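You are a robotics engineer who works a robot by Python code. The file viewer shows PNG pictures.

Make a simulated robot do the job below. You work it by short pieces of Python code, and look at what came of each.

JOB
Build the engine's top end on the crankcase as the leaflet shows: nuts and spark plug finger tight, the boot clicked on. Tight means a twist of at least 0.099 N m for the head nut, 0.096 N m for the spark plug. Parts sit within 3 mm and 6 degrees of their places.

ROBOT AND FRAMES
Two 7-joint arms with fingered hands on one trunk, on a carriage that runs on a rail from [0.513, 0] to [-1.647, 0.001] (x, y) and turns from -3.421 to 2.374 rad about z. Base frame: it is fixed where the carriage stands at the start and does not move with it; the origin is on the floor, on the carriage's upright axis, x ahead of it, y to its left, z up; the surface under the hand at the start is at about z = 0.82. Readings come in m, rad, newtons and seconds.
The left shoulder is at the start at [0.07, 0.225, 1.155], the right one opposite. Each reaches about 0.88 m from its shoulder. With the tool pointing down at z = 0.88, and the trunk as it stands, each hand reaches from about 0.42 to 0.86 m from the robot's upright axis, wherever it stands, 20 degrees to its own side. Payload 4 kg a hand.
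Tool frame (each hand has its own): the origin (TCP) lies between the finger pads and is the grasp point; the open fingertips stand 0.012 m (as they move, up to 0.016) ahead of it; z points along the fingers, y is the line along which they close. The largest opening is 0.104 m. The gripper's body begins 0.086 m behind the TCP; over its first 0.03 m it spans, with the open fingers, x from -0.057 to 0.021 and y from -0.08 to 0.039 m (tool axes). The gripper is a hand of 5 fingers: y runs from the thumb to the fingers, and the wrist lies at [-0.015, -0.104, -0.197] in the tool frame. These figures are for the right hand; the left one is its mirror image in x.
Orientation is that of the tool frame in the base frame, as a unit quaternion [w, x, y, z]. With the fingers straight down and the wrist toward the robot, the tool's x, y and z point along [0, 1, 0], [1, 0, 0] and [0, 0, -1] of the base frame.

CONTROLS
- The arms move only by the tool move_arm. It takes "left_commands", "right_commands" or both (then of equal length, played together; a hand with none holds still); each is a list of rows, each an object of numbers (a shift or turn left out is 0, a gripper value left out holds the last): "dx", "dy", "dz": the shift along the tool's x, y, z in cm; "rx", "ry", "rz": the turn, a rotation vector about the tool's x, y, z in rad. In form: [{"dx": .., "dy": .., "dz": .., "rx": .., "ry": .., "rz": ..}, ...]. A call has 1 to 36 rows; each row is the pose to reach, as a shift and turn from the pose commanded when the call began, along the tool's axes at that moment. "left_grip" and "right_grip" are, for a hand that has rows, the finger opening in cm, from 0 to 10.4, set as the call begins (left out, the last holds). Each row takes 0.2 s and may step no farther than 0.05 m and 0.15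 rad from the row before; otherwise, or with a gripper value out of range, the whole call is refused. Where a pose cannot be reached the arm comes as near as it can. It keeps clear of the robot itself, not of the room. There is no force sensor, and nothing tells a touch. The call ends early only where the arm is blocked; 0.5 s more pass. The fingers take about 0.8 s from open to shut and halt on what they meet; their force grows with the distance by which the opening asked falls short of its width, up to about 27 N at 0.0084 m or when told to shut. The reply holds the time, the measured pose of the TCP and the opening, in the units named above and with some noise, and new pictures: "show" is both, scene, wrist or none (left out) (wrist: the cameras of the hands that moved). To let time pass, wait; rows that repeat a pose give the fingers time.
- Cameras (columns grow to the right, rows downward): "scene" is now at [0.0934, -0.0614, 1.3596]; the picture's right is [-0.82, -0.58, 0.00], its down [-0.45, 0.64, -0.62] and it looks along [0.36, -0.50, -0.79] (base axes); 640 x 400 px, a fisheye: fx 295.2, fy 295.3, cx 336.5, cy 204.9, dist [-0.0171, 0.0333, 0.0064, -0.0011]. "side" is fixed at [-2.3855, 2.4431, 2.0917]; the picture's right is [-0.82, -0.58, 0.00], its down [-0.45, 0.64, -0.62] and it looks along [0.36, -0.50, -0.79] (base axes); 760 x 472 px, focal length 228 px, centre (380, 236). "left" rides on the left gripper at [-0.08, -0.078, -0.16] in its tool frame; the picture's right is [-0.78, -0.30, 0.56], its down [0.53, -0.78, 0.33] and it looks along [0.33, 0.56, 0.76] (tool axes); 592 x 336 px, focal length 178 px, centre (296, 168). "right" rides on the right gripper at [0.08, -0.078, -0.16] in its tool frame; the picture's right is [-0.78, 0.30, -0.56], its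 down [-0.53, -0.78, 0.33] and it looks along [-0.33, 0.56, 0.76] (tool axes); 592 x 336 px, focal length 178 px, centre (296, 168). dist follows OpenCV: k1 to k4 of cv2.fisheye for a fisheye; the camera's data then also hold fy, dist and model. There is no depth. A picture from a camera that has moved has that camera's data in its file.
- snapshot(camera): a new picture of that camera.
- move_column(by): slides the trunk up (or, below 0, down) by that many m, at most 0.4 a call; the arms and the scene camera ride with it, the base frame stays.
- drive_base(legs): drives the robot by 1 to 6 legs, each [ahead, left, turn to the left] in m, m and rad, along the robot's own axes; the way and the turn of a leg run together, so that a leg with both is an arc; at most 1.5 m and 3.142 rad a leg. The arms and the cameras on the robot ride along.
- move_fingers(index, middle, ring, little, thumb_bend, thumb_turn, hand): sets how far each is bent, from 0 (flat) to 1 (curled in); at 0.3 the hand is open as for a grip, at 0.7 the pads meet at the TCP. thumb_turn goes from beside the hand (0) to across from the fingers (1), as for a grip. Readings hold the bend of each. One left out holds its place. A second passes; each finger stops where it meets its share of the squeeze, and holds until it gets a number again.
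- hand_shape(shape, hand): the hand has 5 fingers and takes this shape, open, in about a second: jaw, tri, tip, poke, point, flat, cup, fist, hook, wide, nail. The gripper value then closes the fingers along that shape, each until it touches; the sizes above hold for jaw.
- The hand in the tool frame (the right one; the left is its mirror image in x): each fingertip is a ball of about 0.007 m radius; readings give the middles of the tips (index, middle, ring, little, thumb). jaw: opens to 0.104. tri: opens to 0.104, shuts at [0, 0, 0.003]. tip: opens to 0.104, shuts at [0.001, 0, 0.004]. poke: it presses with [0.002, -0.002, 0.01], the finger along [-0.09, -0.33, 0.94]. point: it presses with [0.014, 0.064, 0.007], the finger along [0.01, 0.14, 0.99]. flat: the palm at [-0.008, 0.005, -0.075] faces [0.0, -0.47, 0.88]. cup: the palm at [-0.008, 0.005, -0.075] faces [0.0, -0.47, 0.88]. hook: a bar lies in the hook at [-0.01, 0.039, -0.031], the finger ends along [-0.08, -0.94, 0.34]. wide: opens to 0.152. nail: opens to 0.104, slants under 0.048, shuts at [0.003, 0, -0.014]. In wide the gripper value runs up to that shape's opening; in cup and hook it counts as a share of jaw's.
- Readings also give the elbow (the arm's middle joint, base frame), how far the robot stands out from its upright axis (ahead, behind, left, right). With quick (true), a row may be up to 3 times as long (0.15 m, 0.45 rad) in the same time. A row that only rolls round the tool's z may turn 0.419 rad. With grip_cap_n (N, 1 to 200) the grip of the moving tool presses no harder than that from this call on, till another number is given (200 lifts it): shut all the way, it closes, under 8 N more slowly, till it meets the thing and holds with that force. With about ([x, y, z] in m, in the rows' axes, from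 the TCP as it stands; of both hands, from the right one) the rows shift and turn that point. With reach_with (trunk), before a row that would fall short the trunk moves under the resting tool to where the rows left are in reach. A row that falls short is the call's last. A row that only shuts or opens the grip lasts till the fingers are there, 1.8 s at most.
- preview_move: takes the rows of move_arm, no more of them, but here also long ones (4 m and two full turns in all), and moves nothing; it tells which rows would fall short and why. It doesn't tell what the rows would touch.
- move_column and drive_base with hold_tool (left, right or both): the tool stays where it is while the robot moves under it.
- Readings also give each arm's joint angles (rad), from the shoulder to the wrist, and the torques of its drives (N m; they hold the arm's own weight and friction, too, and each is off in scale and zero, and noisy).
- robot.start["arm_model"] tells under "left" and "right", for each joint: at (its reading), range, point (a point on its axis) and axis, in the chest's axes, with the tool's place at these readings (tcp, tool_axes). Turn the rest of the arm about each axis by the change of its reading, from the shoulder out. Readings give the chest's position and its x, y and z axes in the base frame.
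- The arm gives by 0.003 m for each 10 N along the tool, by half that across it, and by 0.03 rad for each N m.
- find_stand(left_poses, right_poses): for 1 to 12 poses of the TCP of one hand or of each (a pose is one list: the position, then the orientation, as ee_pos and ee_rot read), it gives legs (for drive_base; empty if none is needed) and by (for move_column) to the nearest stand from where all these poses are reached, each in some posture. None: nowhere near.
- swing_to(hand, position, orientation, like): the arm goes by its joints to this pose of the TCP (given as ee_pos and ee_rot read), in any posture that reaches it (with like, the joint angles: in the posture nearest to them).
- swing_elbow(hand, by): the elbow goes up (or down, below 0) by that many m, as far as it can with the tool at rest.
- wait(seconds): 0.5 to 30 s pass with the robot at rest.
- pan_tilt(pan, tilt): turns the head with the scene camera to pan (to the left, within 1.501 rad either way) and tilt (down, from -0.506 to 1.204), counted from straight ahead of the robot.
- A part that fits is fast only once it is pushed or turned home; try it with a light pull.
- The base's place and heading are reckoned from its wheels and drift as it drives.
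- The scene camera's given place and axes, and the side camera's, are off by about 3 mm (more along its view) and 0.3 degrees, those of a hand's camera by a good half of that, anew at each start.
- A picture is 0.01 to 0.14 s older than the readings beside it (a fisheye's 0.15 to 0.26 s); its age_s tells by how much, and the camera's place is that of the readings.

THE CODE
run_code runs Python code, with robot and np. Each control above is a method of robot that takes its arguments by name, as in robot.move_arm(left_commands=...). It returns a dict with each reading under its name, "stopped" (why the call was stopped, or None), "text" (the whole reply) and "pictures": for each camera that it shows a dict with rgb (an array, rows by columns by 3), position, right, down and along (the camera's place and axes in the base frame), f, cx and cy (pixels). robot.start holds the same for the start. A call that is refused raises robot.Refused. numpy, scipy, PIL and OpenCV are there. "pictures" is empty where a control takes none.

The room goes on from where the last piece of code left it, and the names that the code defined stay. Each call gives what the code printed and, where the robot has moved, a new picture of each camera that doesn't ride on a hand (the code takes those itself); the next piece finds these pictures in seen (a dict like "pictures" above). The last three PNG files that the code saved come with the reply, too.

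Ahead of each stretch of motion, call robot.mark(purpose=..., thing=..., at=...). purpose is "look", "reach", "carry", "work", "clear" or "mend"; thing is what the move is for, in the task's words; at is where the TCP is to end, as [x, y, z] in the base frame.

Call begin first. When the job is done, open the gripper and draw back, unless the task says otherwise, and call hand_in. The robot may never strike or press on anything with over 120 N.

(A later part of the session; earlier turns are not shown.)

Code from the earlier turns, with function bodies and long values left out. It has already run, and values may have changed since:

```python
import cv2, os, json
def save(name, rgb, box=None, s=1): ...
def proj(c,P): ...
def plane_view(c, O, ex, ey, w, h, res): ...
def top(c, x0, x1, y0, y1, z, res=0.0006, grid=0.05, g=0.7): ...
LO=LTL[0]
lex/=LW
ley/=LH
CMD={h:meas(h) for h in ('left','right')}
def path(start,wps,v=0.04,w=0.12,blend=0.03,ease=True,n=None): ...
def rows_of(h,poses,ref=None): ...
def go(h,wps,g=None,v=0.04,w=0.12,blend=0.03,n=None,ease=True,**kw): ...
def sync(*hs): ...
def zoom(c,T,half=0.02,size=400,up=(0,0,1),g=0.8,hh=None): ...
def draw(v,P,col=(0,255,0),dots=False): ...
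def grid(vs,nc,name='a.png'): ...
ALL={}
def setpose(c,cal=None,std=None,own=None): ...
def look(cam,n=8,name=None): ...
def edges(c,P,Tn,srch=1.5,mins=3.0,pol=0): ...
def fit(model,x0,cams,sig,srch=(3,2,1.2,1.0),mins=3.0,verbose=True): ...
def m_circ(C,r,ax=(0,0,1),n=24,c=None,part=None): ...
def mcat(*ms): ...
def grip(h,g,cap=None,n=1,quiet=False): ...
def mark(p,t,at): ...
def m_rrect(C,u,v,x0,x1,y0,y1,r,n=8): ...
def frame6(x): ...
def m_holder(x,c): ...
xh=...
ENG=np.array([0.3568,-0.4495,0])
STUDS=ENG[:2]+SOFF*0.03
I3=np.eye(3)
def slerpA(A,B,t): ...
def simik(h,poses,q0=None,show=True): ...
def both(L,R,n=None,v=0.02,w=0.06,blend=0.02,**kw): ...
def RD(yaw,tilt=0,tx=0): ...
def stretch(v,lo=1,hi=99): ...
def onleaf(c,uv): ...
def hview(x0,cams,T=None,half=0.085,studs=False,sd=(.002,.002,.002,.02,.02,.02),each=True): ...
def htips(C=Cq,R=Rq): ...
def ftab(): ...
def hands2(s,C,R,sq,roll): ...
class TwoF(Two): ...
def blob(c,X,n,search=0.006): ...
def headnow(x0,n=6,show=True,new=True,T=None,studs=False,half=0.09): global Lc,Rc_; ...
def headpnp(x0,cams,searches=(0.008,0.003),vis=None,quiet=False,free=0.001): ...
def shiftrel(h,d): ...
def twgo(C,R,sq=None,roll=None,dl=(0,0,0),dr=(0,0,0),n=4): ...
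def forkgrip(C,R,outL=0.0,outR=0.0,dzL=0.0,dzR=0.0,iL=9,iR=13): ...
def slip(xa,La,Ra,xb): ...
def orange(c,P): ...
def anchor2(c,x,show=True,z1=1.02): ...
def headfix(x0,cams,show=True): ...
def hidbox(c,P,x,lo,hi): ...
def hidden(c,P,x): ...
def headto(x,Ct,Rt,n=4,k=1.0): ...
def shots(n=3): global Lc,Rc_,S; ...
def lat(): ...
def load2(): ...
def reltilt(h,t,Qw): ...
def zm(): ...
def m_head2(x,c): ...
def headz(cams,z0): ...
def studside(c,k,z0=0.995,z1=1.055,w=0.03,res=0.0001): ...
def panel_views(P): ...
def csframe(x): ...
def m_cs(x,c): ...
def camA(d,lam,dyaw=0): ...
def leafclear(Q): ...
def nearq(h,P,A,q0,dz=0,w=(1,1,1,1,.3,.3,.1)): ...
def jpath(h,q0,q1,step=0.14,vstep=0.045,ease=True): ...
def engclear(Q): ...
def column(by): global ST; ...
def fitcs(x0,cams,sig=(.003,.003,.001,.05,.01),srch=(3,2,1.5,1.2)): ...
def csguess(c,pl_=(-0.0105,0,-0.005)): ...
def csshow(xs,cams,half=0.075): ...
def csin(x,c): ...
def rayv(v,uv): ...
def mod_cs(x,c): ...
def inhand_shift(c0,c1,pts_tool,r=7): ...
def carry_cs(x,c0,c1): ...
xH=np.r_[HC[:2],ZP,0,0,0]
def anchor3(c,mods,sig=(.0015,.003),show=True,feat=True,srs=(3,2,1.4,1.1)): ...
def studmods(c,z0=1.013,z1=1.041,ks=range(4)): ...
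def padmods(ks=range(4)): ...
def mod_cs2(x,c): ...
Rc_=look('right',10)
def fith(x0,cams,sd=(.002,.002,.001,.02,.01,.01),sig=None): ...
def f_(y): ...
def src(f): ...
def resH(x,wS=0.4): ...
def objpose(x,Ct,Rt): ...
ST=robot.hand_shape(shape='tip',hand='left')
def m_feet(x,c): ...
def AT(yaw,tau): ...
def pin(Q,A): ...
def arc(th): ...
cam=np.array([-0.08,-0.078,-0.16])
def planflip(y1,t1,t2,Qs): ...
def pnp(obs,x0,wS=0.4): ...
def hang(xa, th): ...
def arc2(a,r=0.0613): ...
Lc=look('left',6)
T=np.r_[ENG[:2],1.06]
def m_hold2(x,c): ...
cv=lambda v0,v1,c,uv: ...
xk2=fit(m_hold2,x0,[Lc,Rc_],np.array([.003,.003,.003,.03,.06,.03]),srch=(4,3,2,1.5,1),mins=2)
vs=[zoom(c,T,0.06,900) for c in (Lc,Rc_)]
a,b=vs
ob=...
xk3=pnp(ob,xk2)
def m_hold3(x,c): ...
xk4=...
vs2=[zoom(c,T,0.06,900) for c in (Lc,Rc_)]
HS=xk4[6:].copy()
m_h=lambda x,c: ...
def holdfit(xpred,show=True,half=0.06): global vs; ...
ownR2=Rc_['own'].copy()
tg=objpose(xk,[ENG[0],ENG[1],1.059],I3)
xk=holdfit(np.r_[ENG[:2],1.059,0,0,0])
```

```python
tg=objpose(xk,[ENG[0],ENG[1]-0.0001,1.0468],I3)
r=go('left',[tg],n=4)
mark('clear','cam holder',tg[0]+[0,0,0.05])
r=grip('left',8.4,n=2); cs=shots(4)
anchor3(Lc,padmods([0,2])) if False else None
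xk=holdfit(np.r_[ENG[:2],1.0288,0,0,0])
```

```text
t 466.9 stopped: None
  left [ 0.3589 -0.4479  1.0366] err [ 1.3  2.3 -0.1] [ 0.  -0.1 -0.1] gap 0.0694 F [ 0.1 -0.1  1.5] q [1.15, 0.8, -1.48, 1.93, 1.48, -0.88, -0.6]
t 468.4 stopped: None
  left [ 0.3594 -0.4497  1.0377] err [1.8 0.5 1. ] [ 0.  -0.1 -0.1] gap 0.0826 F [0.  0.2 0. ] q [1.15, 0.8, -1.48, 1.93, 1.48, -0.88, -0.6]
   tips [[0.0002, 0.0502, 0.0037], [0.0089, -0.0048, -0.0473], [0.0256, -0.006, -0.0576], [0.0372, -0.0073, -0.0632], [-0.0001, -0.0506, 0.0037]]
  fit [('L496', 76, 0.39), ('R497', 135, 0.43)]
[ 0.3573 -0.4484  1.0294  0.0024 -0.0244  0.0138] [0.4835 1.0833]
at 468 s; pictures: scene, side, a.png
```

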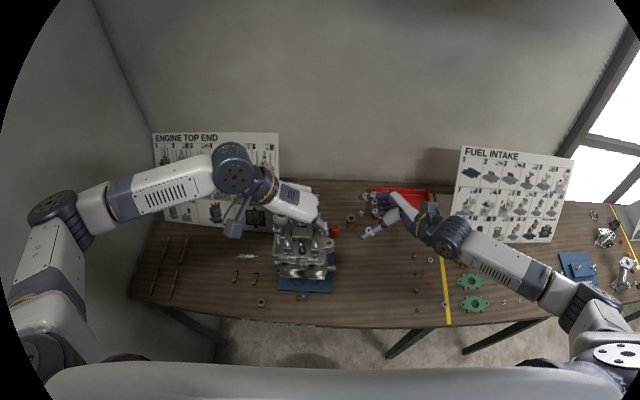

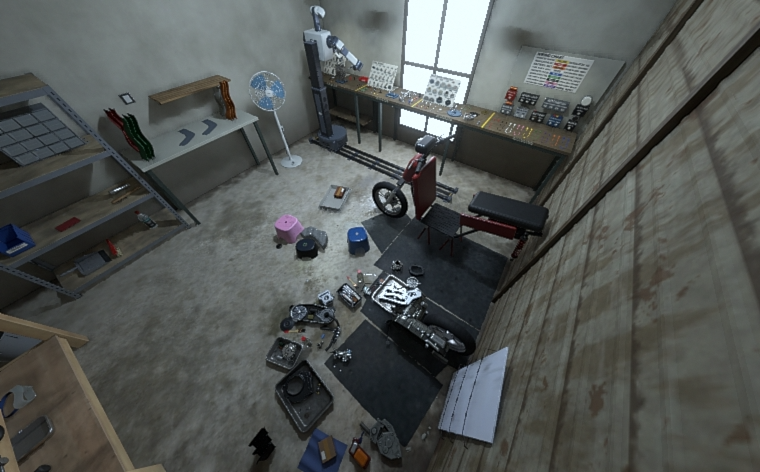

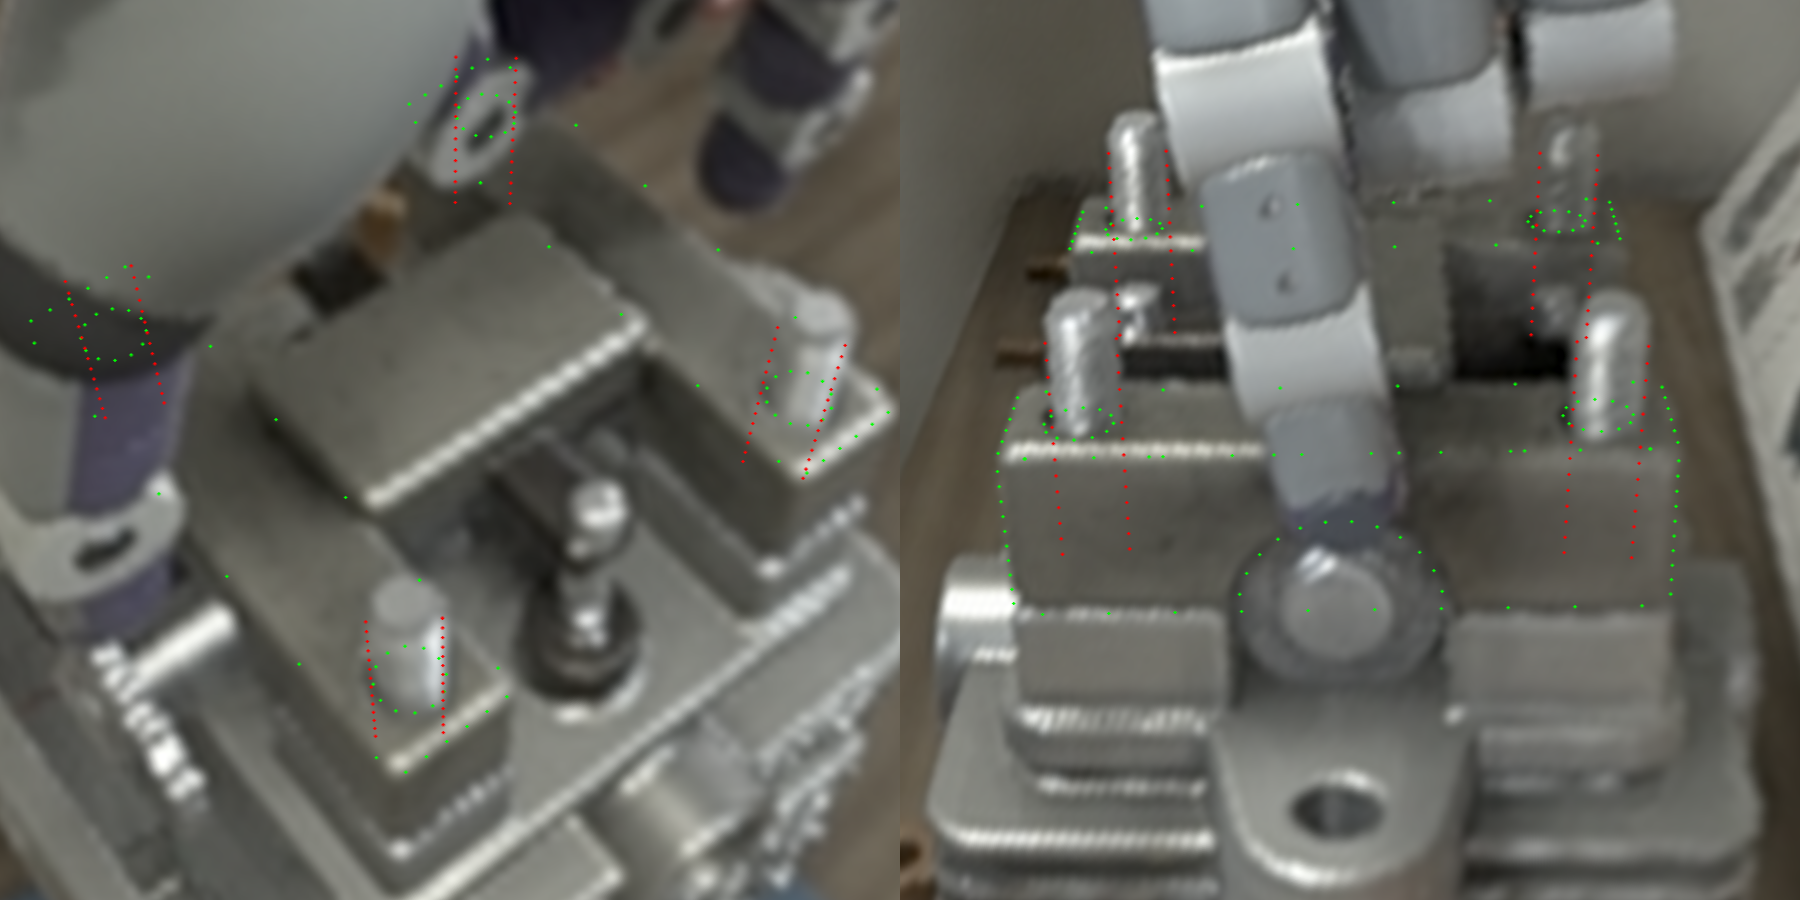

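```python
S=look('scene',10)
im=top(S,-0.08,0.16,-0.56,-0.30,0.822,res=0.0003,grid=0.02); im.save('a.png')
im=top(S,0.15,0.45,-0.78,-0.30,0.822,res=0.0005,grid=0.05); im.save('b.png')
def bestviews(T,n=8,tmin=0,cams=('left','right')):
    out=[]
    for k,c in ALL.items():
        if c.get('cam') in cams and 'st' in c and c['st']['t']>=tmin:
            d=T-c['position']; z=d@c['along']
            if z>0.05:
                uv=proj(c,T)
                if 8<uv[0]<584 and 8<uv[1]<328: out.append((round(float(z**1.0*z/np.linalg.norm(d)),3),k,round(float(c['st']['t']))))
    return sorted(out)[:n]
for T_ in ([0.378,-0.364,0.822],[0.075,-0.405,0.822],[0.042,-0.46,0.822],[0.36,-0.712,0.825],[0.213,-0.655,0.825],[0.015,-0.495,0.825]): print(T_,bestviews(np.array(T_),12))
```

```text
[0.378, -0.364, 0.822] [(0.058, 'L140', 46), (0.067, 'L120', 27), (0.067, 'L122', 28), (0.077, 'L138', 43), (0.097, 'R195', 158), (0.097, 'R205', 172), (0.098, 'R197', 158), (0.099, 'R199', 160), (0.107, 'R200', 161), (0.107, 'R202', 161), (0.107, 'R203', 164), (0.108, 'R207', 175)]
[0.075, -0.405, 0.822] [(0.097, 'R255', 222), (0.097, 'R259', 225), (0.097, 'R264', 229), (0.097, 'R267', 231), (0.097, 'R269', 234), (0.097, 'R271', 236), (0.097, 'R279', 243), (0.097, 'R280', 245), (0.097, 'R284', 247), (0.098, 'R262', 228), (0.098, 'R275', 241), (0.098, 'R277', 241)]
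[0.042, -0.46, 0.822] [(0.089, 'R219', 187), (0.097, 'R264', 229), (0.098, 'R255', 222), (0.098, 'R259', 225), (0.098, 'R262', 228), (0.098, 'R267', 231), (0.098, 'R269', 234), (0.098, 'R271', 236), (0.098, 'R279', 243), (0.098, 'R280', 245), (0.098, 'R284', 247), (0.099, 'R275', 241)]
[0.36, -0.712, 0.825] [(0.178, 'L439', 411), (0.185, 'L440', 412), (0.185, 'L443', 413), (0.204, 'L438', 407), (0.206, 'L3', 16), (0.208, 'L425', 391), (0.223, 'L466', 442), (0.224, 'L468', 444), (0.224, 'R372', 353), (0.23, 'R365', 348), (0.231, 'R367', 350), (0.231, 'R370', 352)]
[0.213, -0.655, 0.825] [(0.148, 'L369', 352), (0.15, 'L381', 361), (0.151, 'L366', 350), (0.151, 'L379', 359), (0.152, 'L371', 353), (0.155, 'L377', 358), (0.159, 'L364', 348), (0.16, 'L373', 354), (0.16, 'L375', 356), (0.164, 'L384', 363), (0.164, 'L386', 366), (0.172, 'L392', 372)]
[0.015, -0.495, 0.825] [(0.091, 'R255', 222), (0.091, 'R259', 225), (0.091, 'R262', 228), (0.091, 'R267', 231), (0.091, 'R269', 234), (0.091, 'R271', 236), (0.091, 'R279', 243), (0.091, 'R280', 245), (0.091, 'R284', 247), (0.092, 'R275', 241), (0.092, 'R277', 241), (0.092, 'R281', 245)]
at 468 s; pictures: a.png, b.png
```

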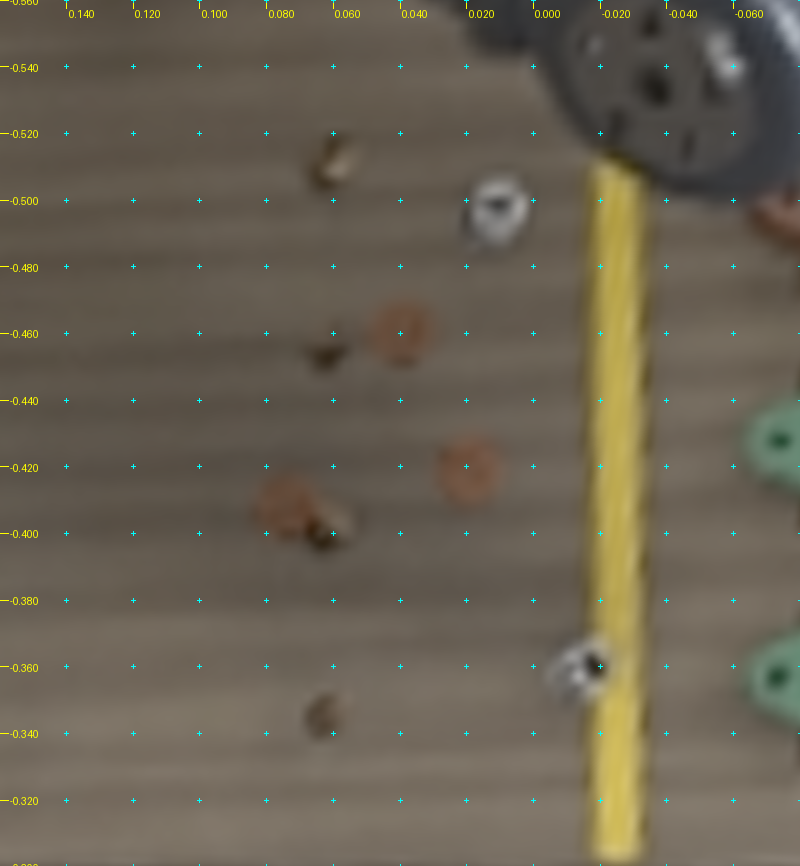

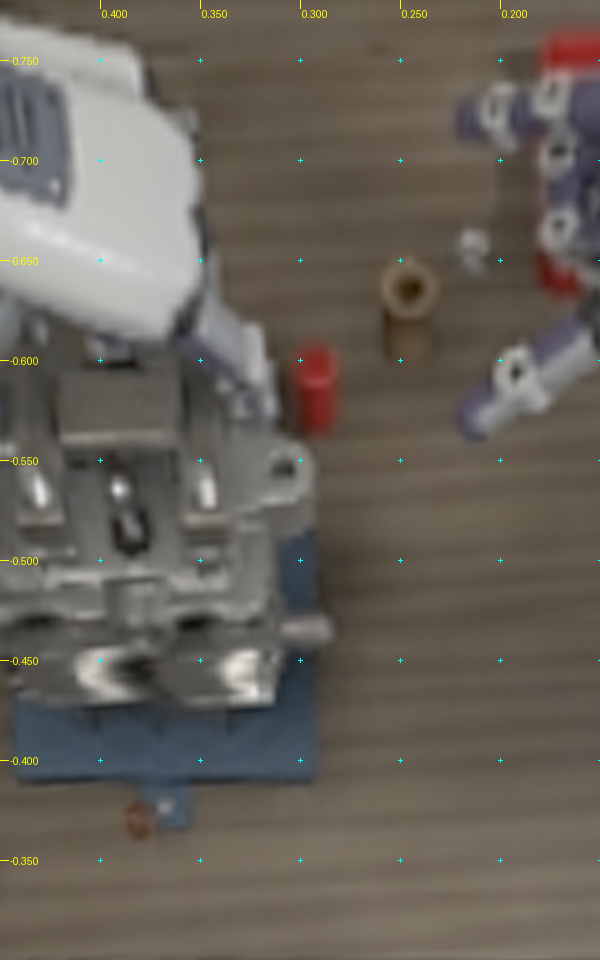

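```python
items=[([0.378,-0.368,0.824],['L140','L120','L138','R195','R205','L496']),([0.073,-0.406,0.824],['R255','R219','R284']),([0.04,-0.46,0.822],['R255','R219','R284']),([0.012,-0.496,0.826],['R255','R219','R284']),([-0.013,-0.359,0.826],['R255','R219','R284']),([0.36,-0.712,0.826],['L439','L425','R372']),([0.213,-0.655,0.826],['L369','L381','L392'])]
vs=[]
for T_,ks in items:
    for k in ks:
        v=stretch(zoom(ALL[k],T_,0.022,320),0.5,99.7); cv2.putText(v['rgb'],k,(4,14),cv2.FONT_HERSHEY_PLAIN,1,(0,255,0),1); vs.append(v)
grid(vs,6,'a.png')
```

```text
at 468 s; pictures: a.png
```

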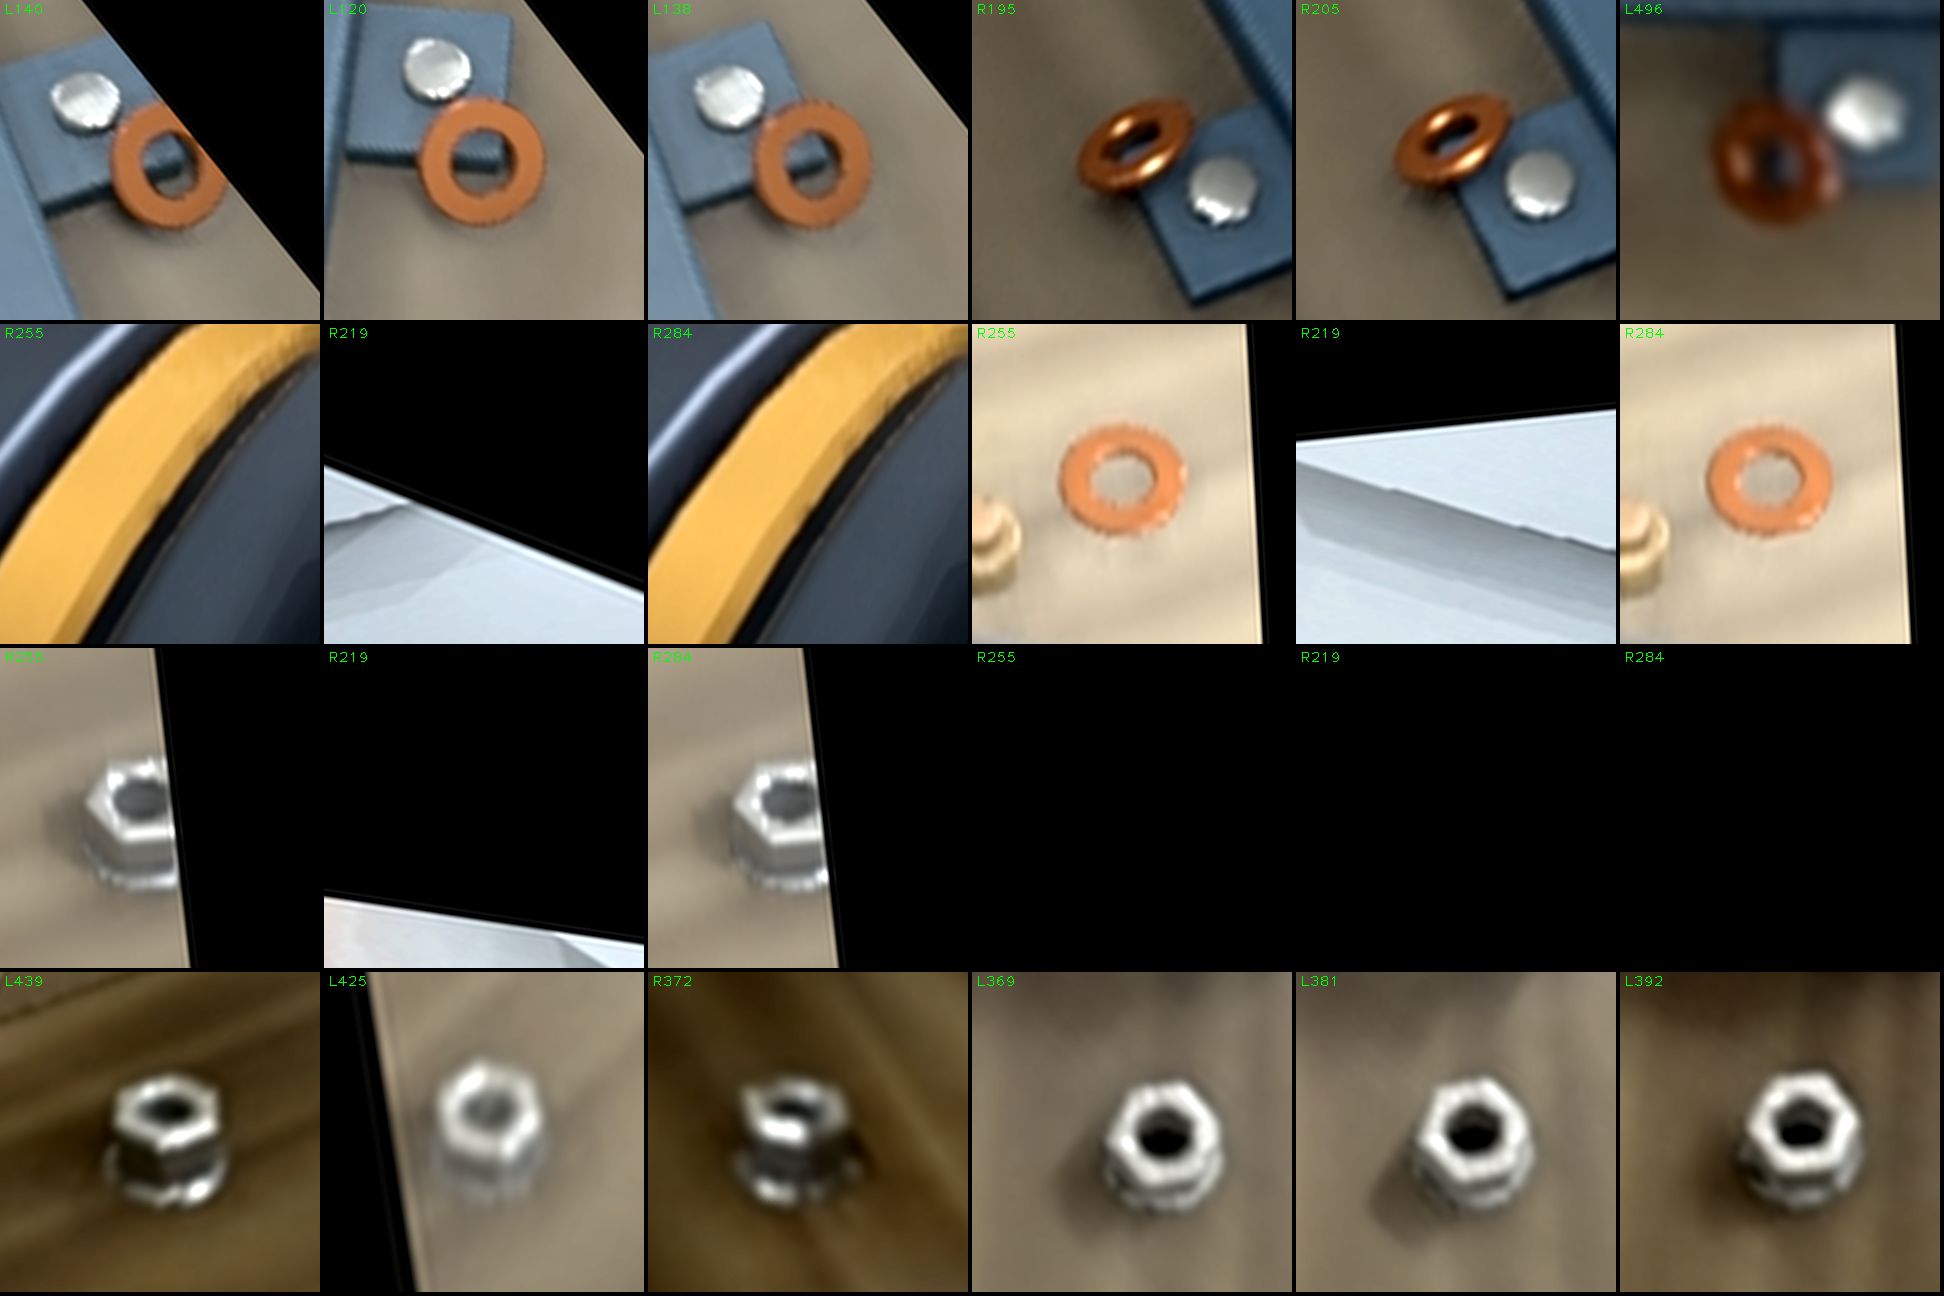

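```python
def distinct(T,n=12):
    out=[]
    for s,k,t in bestviews(np.array(T),400):
        p=ALL[k]['position']
        if all(np.linalg.norm(p-ALL[j]['position'])>0.04 for j in out): out.append(k)
    return out[:n]
vs=[]
for T_ in ([0.070,-0.404,0.824],[-0.013,-0.359,0.826]):
    for k in distinct(T_,12):
        v=stretch(zoom(ALL[k],T_,0.025,320),0.5,99.7); cv2.putText(v['rgb'],k,(4,14),cv2.FONT_HERSHEY_PLAIN,1,(0,255,0),1); vs.append(v)
grid(vs,6,'a.png')
```

```text
at 468 s; pictures: a.png
```

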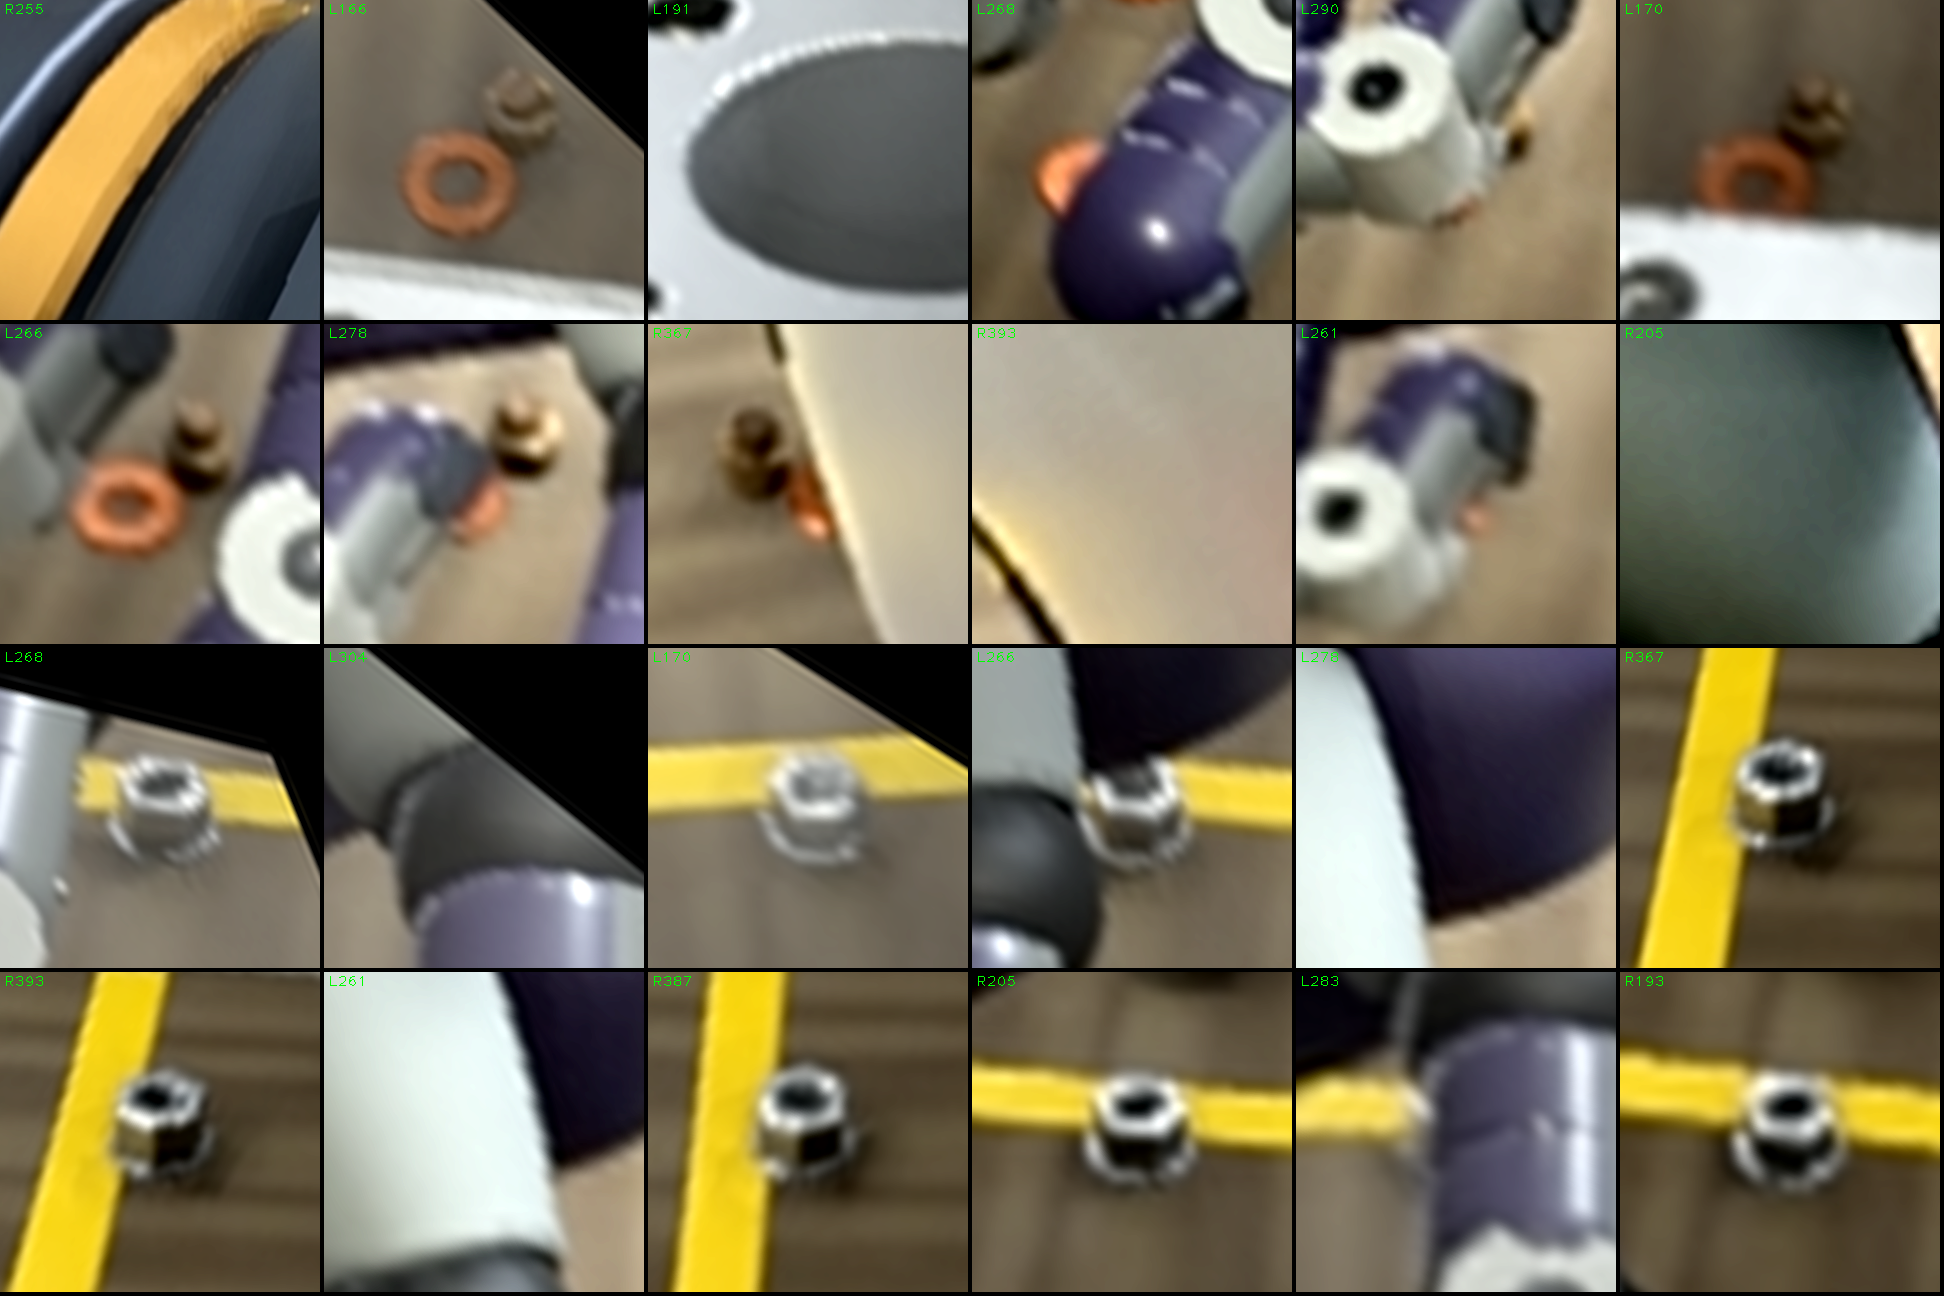

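```python
def leafview(c,a0,a1,b0,b1,res=0.00022):
    a=plane_view(c,LO+a0*lex+b0*ley,lex,ley,a1-a0,b1-b0,res).astype(np.float32); lo,hi=np.percentile(a,[0.5,99]); return np.clip((a-lo)/(hi-lo)*255,0,255)
T1=LO+0.35*lex+0.16*ley; T2=LO+0.07*lex+0.25*ley
print(distinct(T1,10),distinct(T2,10))
ims=[leafview(ALL[k],0.27,0.425,0.11,0.215,0.00025) for k in distinct(T1,9)]
while len(ims)<9: ims.append(ims[0]*0)
save('a.png',np.vstack([np.hstack(ims[i:i+3]) for i in (0,3,6)]))
ims=[leafview(ALL[k],0.0,0.155,0.195,0.30,0.00025) for k in distinct(T2,9)]
while len(ims)<9: ims.append(ims[0]*0)
save('b.png',np.vstack([np.hstack(ims[i:i+3]) for i in (0,3,6)]))
```

```text
['L466', 'L4', 'L140', 'L256', 'L452', 'L122', 'L243', 'L191', 'L254', 'L273'] ['L162', 'L185', 'L161', 'L283', 'L333', 'L435', 'L273', 'L150', 'L468', 'L339']
at 468 s; pictures: a.png, b.png
```

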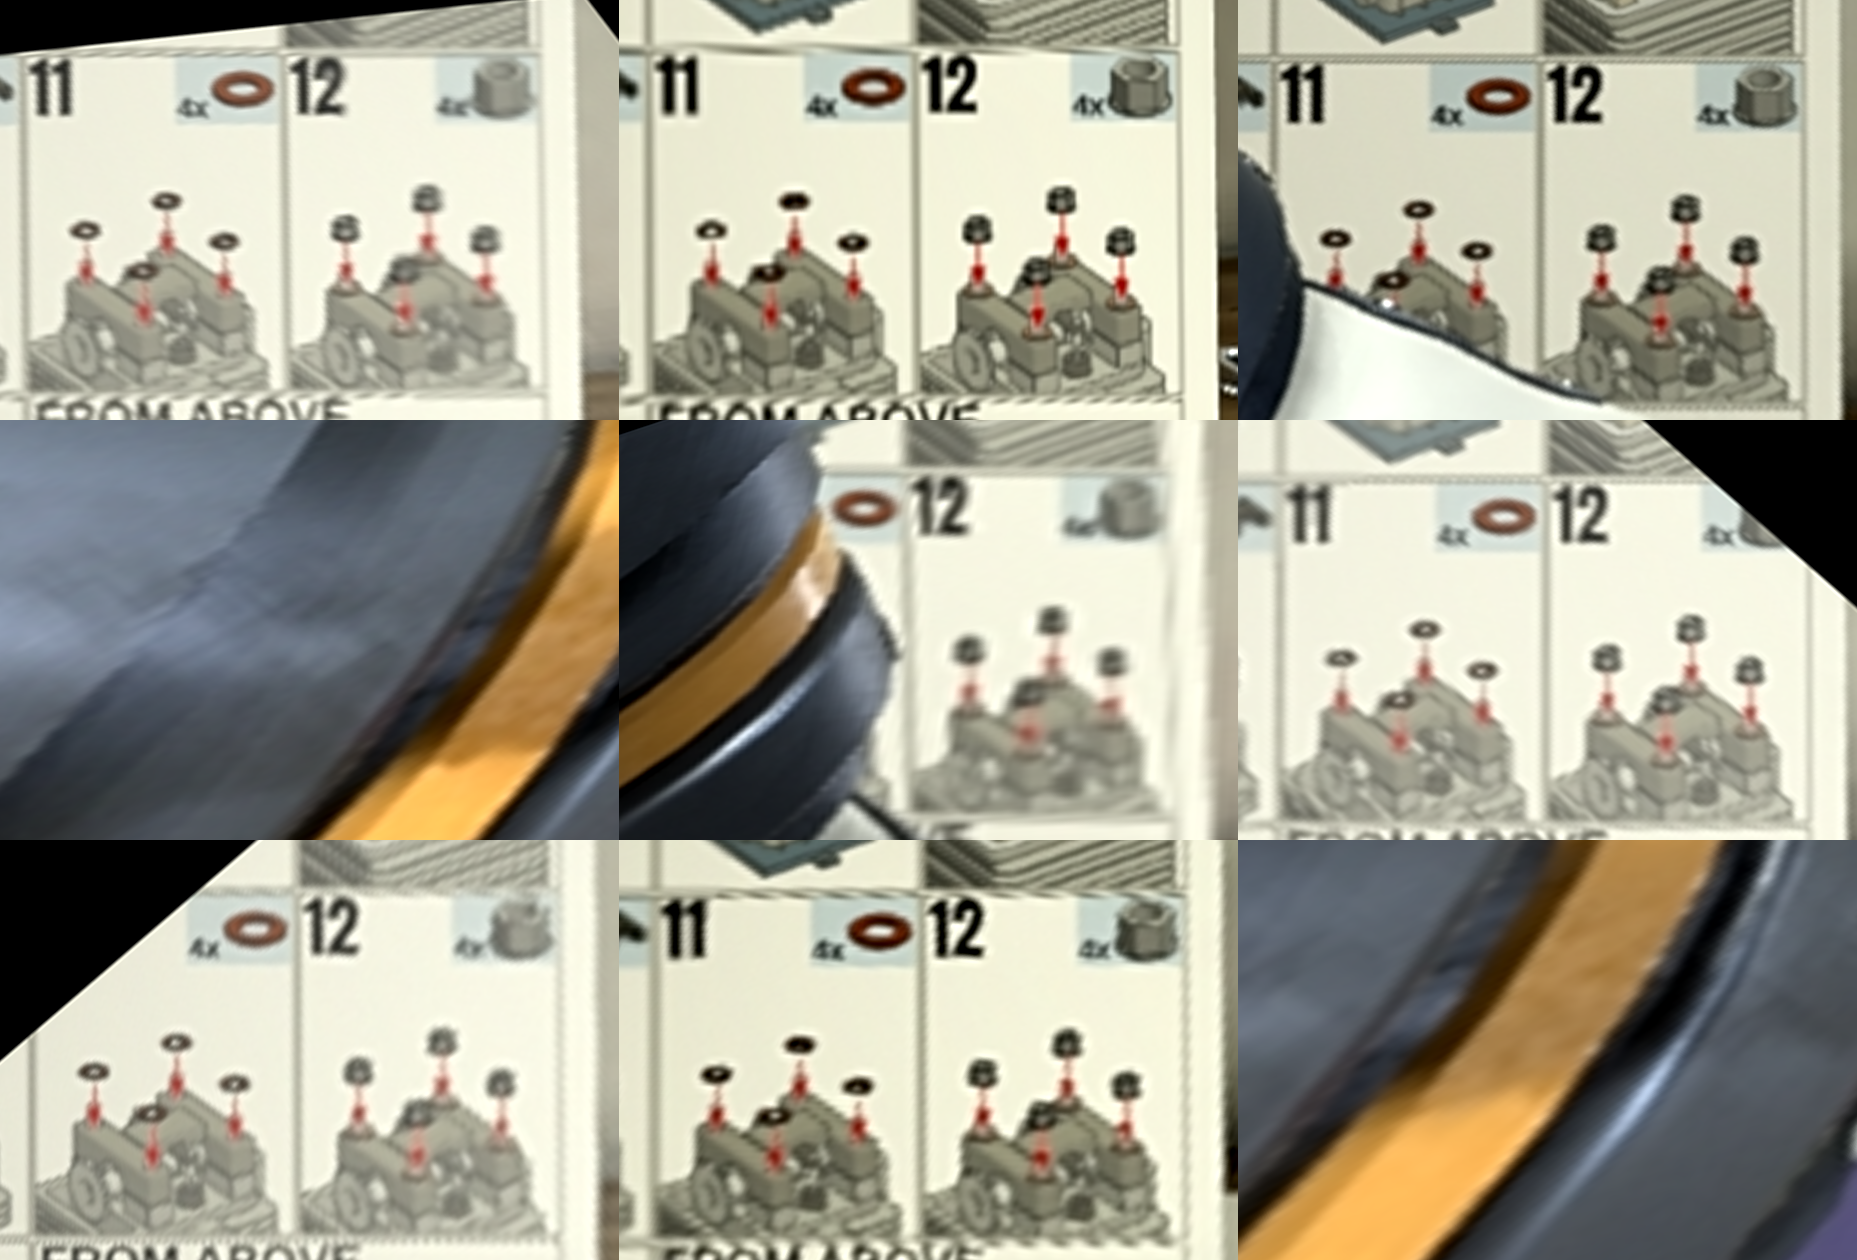

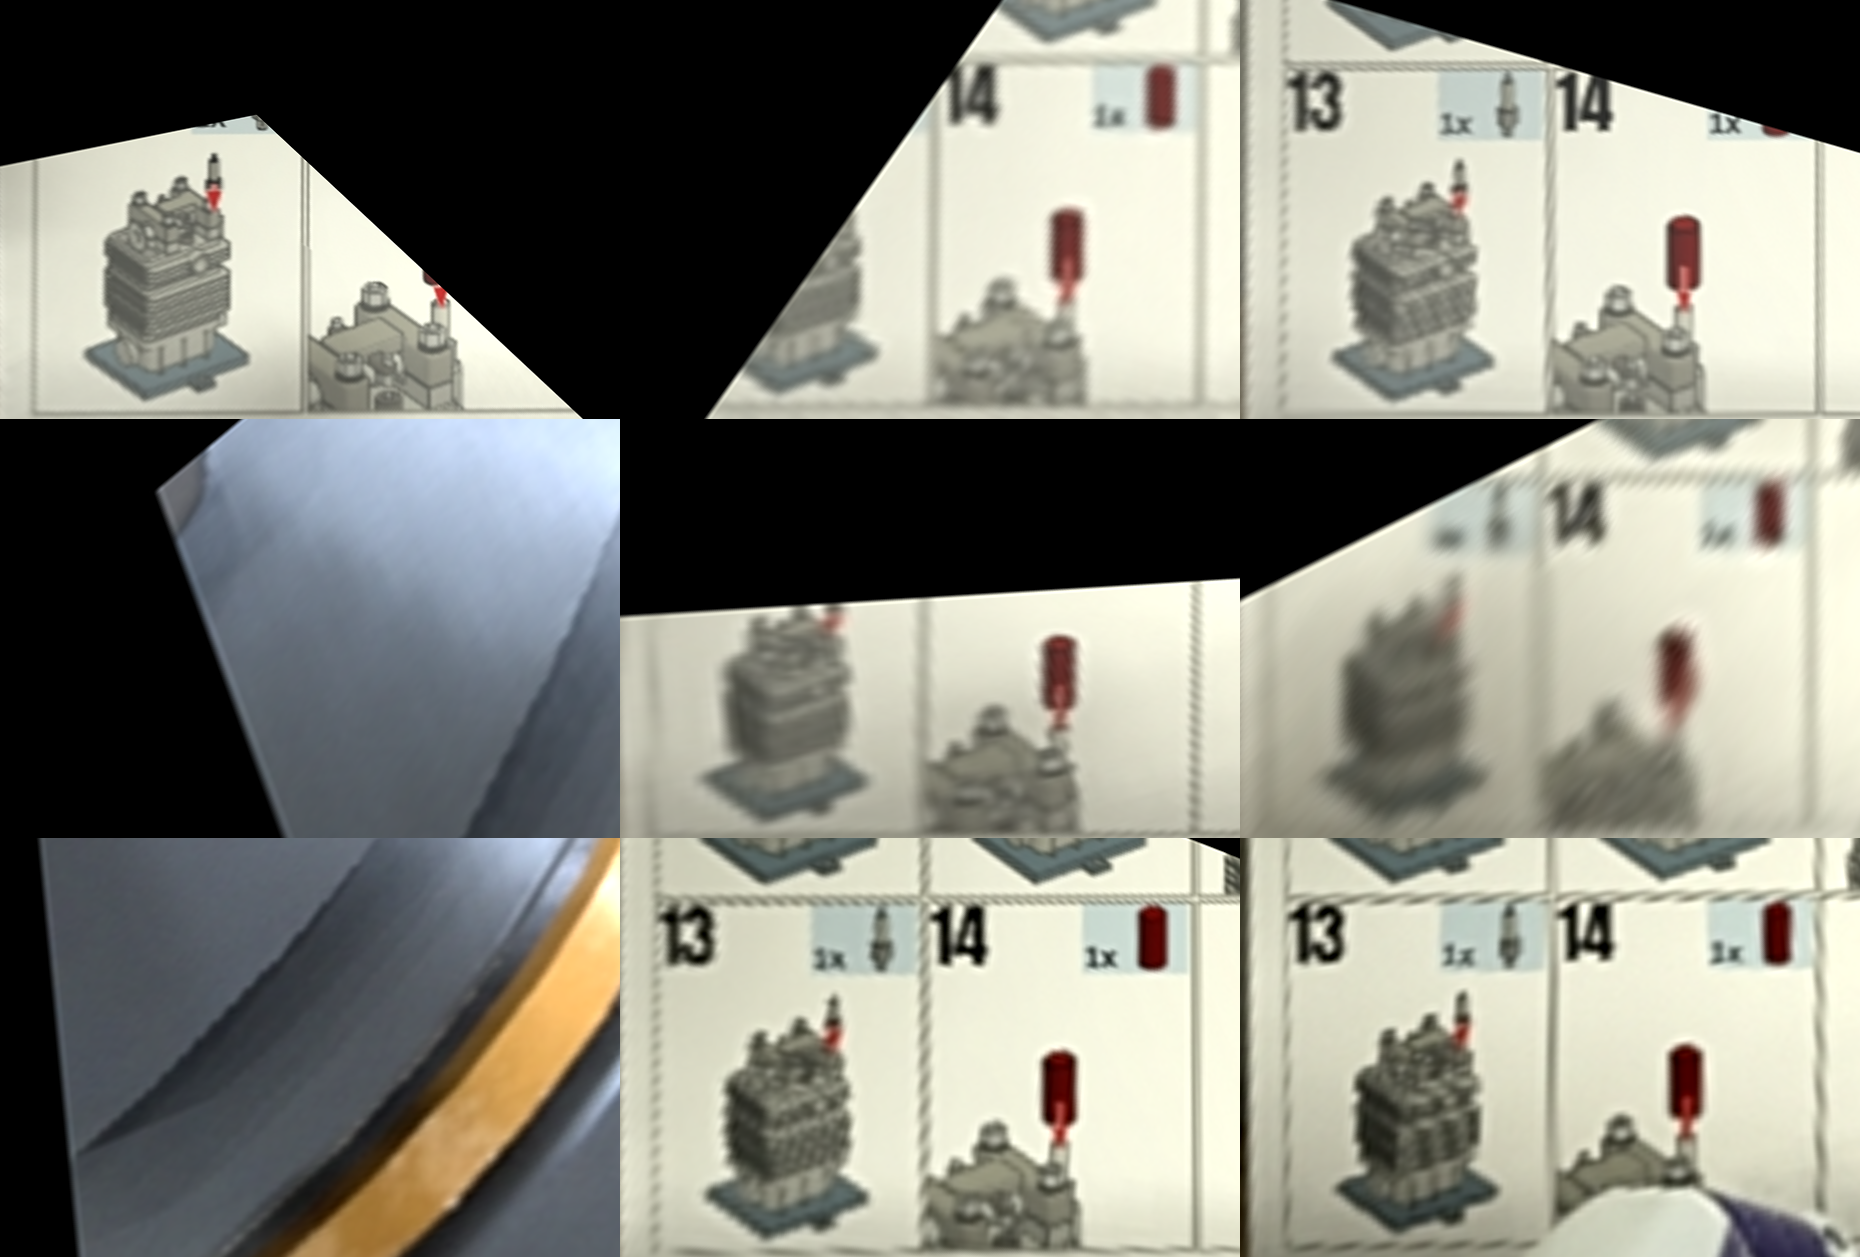

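```python
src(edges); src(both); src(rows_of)
def m_wash(x,c,ro=0.0085,ri=0.0045):
    C,R=frame6(np.r_[x[:3],0,x[3:5]]); return mcat(m_circ(C,ro,R[:,2],28),m_circ(C,ri,R[:,2],16))
c=ALL['R255']; y=fit(lambda x,c:m_wash(x,c,x[5],x[6]),np.r_[0.04,-0.461,0.8225,0,0,0.0085,0.0045],[c],np.array([.003,.003,.0005,.001,.001,.001,.001]),srch=(3,2,1.5,1)); print(y)
cams=[ALL[k] for k in ('L120','L138','R195','R205')]
y=fit(lambda x,c:m_wash(x,c,x[5],x[6]),np.r_[0.379,-0.367,0.826,0,0.45,0.0085,0.0045],cams,np.array([.003,.003,.003,.2,.2,.001,.001]),srch=(4,3,2,1.5,1)); print(y); xW1=y
vs=[stretch(zoom(c,y[:3],0.02,400),0.5,99.7) for c in cams]
for v in vs: draw(v,m_wash(y,None,y[5],y[6])[0],dots=True)
grid(vs,4,'a.png')
LOBS=(np.array([0.495,-0.525,1.00]),RD(-90,62))
sync('left','right')
pl=path(CMD['left'],[(CMD['left'][0]+[0.0,0,0.035],CMD['left'][1]),(np.array([0.44,-0.47,1.09]),slerpA(CMD['left'][1],LOBS[1],0.4)),LOBS],0.03,0.13,0.03)
o=simik('left',pl); print(len(pl),LOBS[0]+LOBS[1]@cam)
print([round(min(engclear(P_+A_@np.array(t)) for t in ([0,.052,.004],[0,-.052,.004],[0.058,0.02,-0.06])),3) for P_,A_ in pl])
pr=path(CMD['right'],[(np.array([0.06,-0.44,0.92]),RD(-90,-10)),(np.array([0.019,-0.419,0.835]),RD(-90))],0.03,0.13,0.03); o=simik('right',pr); print(len(pr))
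```

```text
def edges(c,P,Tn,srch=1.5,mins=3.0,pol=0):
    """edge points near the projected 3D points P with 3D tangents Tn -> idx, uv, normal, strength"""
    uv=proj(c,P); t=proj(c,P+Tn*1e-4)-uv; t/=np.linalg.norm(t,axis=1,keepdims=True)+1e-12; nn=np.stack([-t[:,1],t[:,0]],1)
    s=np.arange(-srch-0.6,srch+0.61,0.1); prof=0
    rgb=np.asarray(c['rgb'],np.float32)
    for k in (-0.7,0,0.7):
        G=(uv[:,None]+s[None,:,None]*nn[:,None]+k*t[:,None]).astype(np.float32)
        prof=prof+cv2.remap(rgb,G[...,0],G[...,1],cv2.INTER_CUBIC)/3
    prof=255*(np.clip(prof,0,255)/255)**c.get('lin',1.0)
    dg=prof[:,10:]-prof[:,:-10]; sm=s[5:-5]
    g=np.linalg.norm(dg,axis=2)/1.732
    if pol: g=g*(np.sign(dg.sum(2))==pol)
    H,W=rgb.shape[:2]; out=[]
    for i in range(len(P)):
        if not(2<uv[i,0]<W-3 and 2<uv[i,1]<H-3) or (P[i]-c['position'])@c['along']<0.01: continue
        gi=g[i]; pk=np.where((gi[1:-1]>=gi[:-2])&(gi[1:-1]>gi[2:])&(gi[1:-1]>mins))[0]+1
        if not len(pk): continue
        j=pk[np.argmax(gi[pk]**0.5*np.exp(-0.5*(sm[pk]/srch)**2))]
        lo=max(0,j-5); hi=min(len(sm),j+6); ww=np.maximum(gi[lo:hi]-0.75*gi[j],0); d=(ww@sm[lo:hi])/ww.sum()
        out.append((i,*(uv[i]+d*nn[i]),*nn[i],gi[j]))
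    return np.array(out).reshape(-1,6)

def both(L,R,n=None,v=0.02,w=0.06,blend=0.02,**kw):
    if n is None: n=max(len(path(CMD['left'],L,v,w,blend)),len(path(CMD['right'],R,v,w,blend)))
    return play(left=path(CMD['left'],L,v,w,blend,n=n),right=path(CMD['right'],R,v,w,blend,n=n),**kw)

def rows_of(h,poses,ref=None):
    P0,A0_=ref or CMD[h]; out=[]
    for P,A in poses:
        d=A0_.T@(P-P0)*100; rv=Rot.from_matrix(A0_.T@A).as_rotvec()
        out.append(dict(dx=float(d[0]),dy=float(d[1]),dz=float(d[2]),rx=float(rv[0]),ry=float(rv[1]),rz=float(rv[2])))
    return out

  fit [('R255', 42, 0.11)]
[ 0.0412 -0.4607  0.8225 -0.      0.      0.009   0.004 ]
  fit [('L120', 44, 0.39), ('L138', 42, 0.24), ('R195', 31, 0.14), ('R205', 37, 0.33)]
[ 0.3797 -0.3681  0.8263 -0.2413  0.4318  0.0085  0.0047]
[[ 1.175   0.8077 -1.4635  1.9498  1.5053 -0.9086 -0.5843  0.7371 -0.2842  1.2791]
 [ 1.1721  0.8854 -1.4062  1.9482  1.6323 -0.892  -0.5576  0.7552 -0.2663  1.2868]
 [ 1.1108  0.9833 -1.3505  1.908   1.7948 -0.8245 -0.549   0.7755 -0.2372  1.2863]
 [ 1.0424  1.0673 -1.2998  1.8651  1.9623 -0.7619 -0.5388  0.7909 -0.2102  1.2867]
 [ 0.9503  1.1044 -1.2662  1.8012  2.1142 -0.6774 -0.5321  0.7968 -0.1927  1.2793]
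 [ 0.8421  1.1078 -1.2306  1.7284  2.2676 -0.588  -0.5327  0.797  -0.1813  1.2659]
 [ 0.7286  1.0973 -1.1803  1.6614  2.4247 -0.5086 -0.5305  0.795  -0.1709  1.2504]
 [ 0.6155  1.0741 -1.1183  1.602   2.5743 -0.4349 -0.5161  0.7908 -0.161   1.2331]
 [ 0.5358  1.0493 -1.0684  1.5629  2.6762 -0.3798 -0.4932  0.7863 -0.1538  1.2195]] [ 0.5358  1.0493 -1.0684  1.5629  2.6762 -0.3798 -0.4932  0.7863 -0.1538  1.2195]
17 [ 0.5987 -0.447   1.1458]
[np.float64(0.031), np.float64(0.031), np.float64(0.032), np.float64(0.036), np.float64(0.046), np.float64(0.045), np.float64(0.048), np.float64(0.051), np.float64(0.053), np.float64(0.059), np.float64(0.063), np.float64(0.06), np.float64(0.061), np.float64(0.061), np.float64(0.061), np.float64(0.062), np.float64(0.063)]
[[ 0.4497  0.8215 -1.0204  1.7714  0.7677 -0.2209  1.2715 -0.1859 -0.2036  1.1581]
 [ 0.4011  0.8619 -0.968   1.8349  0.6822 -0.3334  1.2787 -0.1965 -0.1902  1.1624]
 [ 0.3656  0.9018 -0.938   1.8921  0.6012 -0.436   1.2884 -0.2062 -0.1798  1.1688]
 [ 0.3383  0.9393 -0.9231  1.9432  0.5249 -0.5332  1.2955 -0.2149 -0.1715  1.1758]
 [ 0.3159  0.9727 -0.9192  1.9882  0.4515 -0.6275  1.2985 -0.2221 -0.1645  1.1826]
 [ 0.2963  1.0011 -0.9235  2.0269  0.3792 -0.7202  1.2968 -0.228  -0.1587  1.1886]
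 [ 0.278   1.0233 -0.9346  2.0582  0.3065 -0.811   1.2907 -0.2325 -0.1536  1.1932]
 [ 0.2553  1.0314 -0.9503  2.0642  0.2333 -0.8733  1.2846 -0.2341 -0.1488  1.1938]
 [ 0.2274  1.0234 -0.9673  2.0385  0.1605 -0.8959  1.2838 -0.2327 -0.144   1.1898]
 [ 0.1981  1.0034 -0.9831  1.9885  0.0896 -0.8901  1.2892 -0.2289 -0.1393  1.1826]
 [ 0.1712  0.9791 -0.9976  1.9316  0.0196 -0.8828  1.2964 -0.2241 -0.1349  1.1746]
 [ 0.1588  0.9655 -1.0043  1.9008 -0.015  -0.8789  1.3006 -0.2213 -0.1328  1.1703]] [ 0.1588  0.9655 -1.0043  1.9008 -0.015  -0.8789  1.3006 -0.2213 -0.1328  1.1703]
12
at 468 s; pictures: a.png
```

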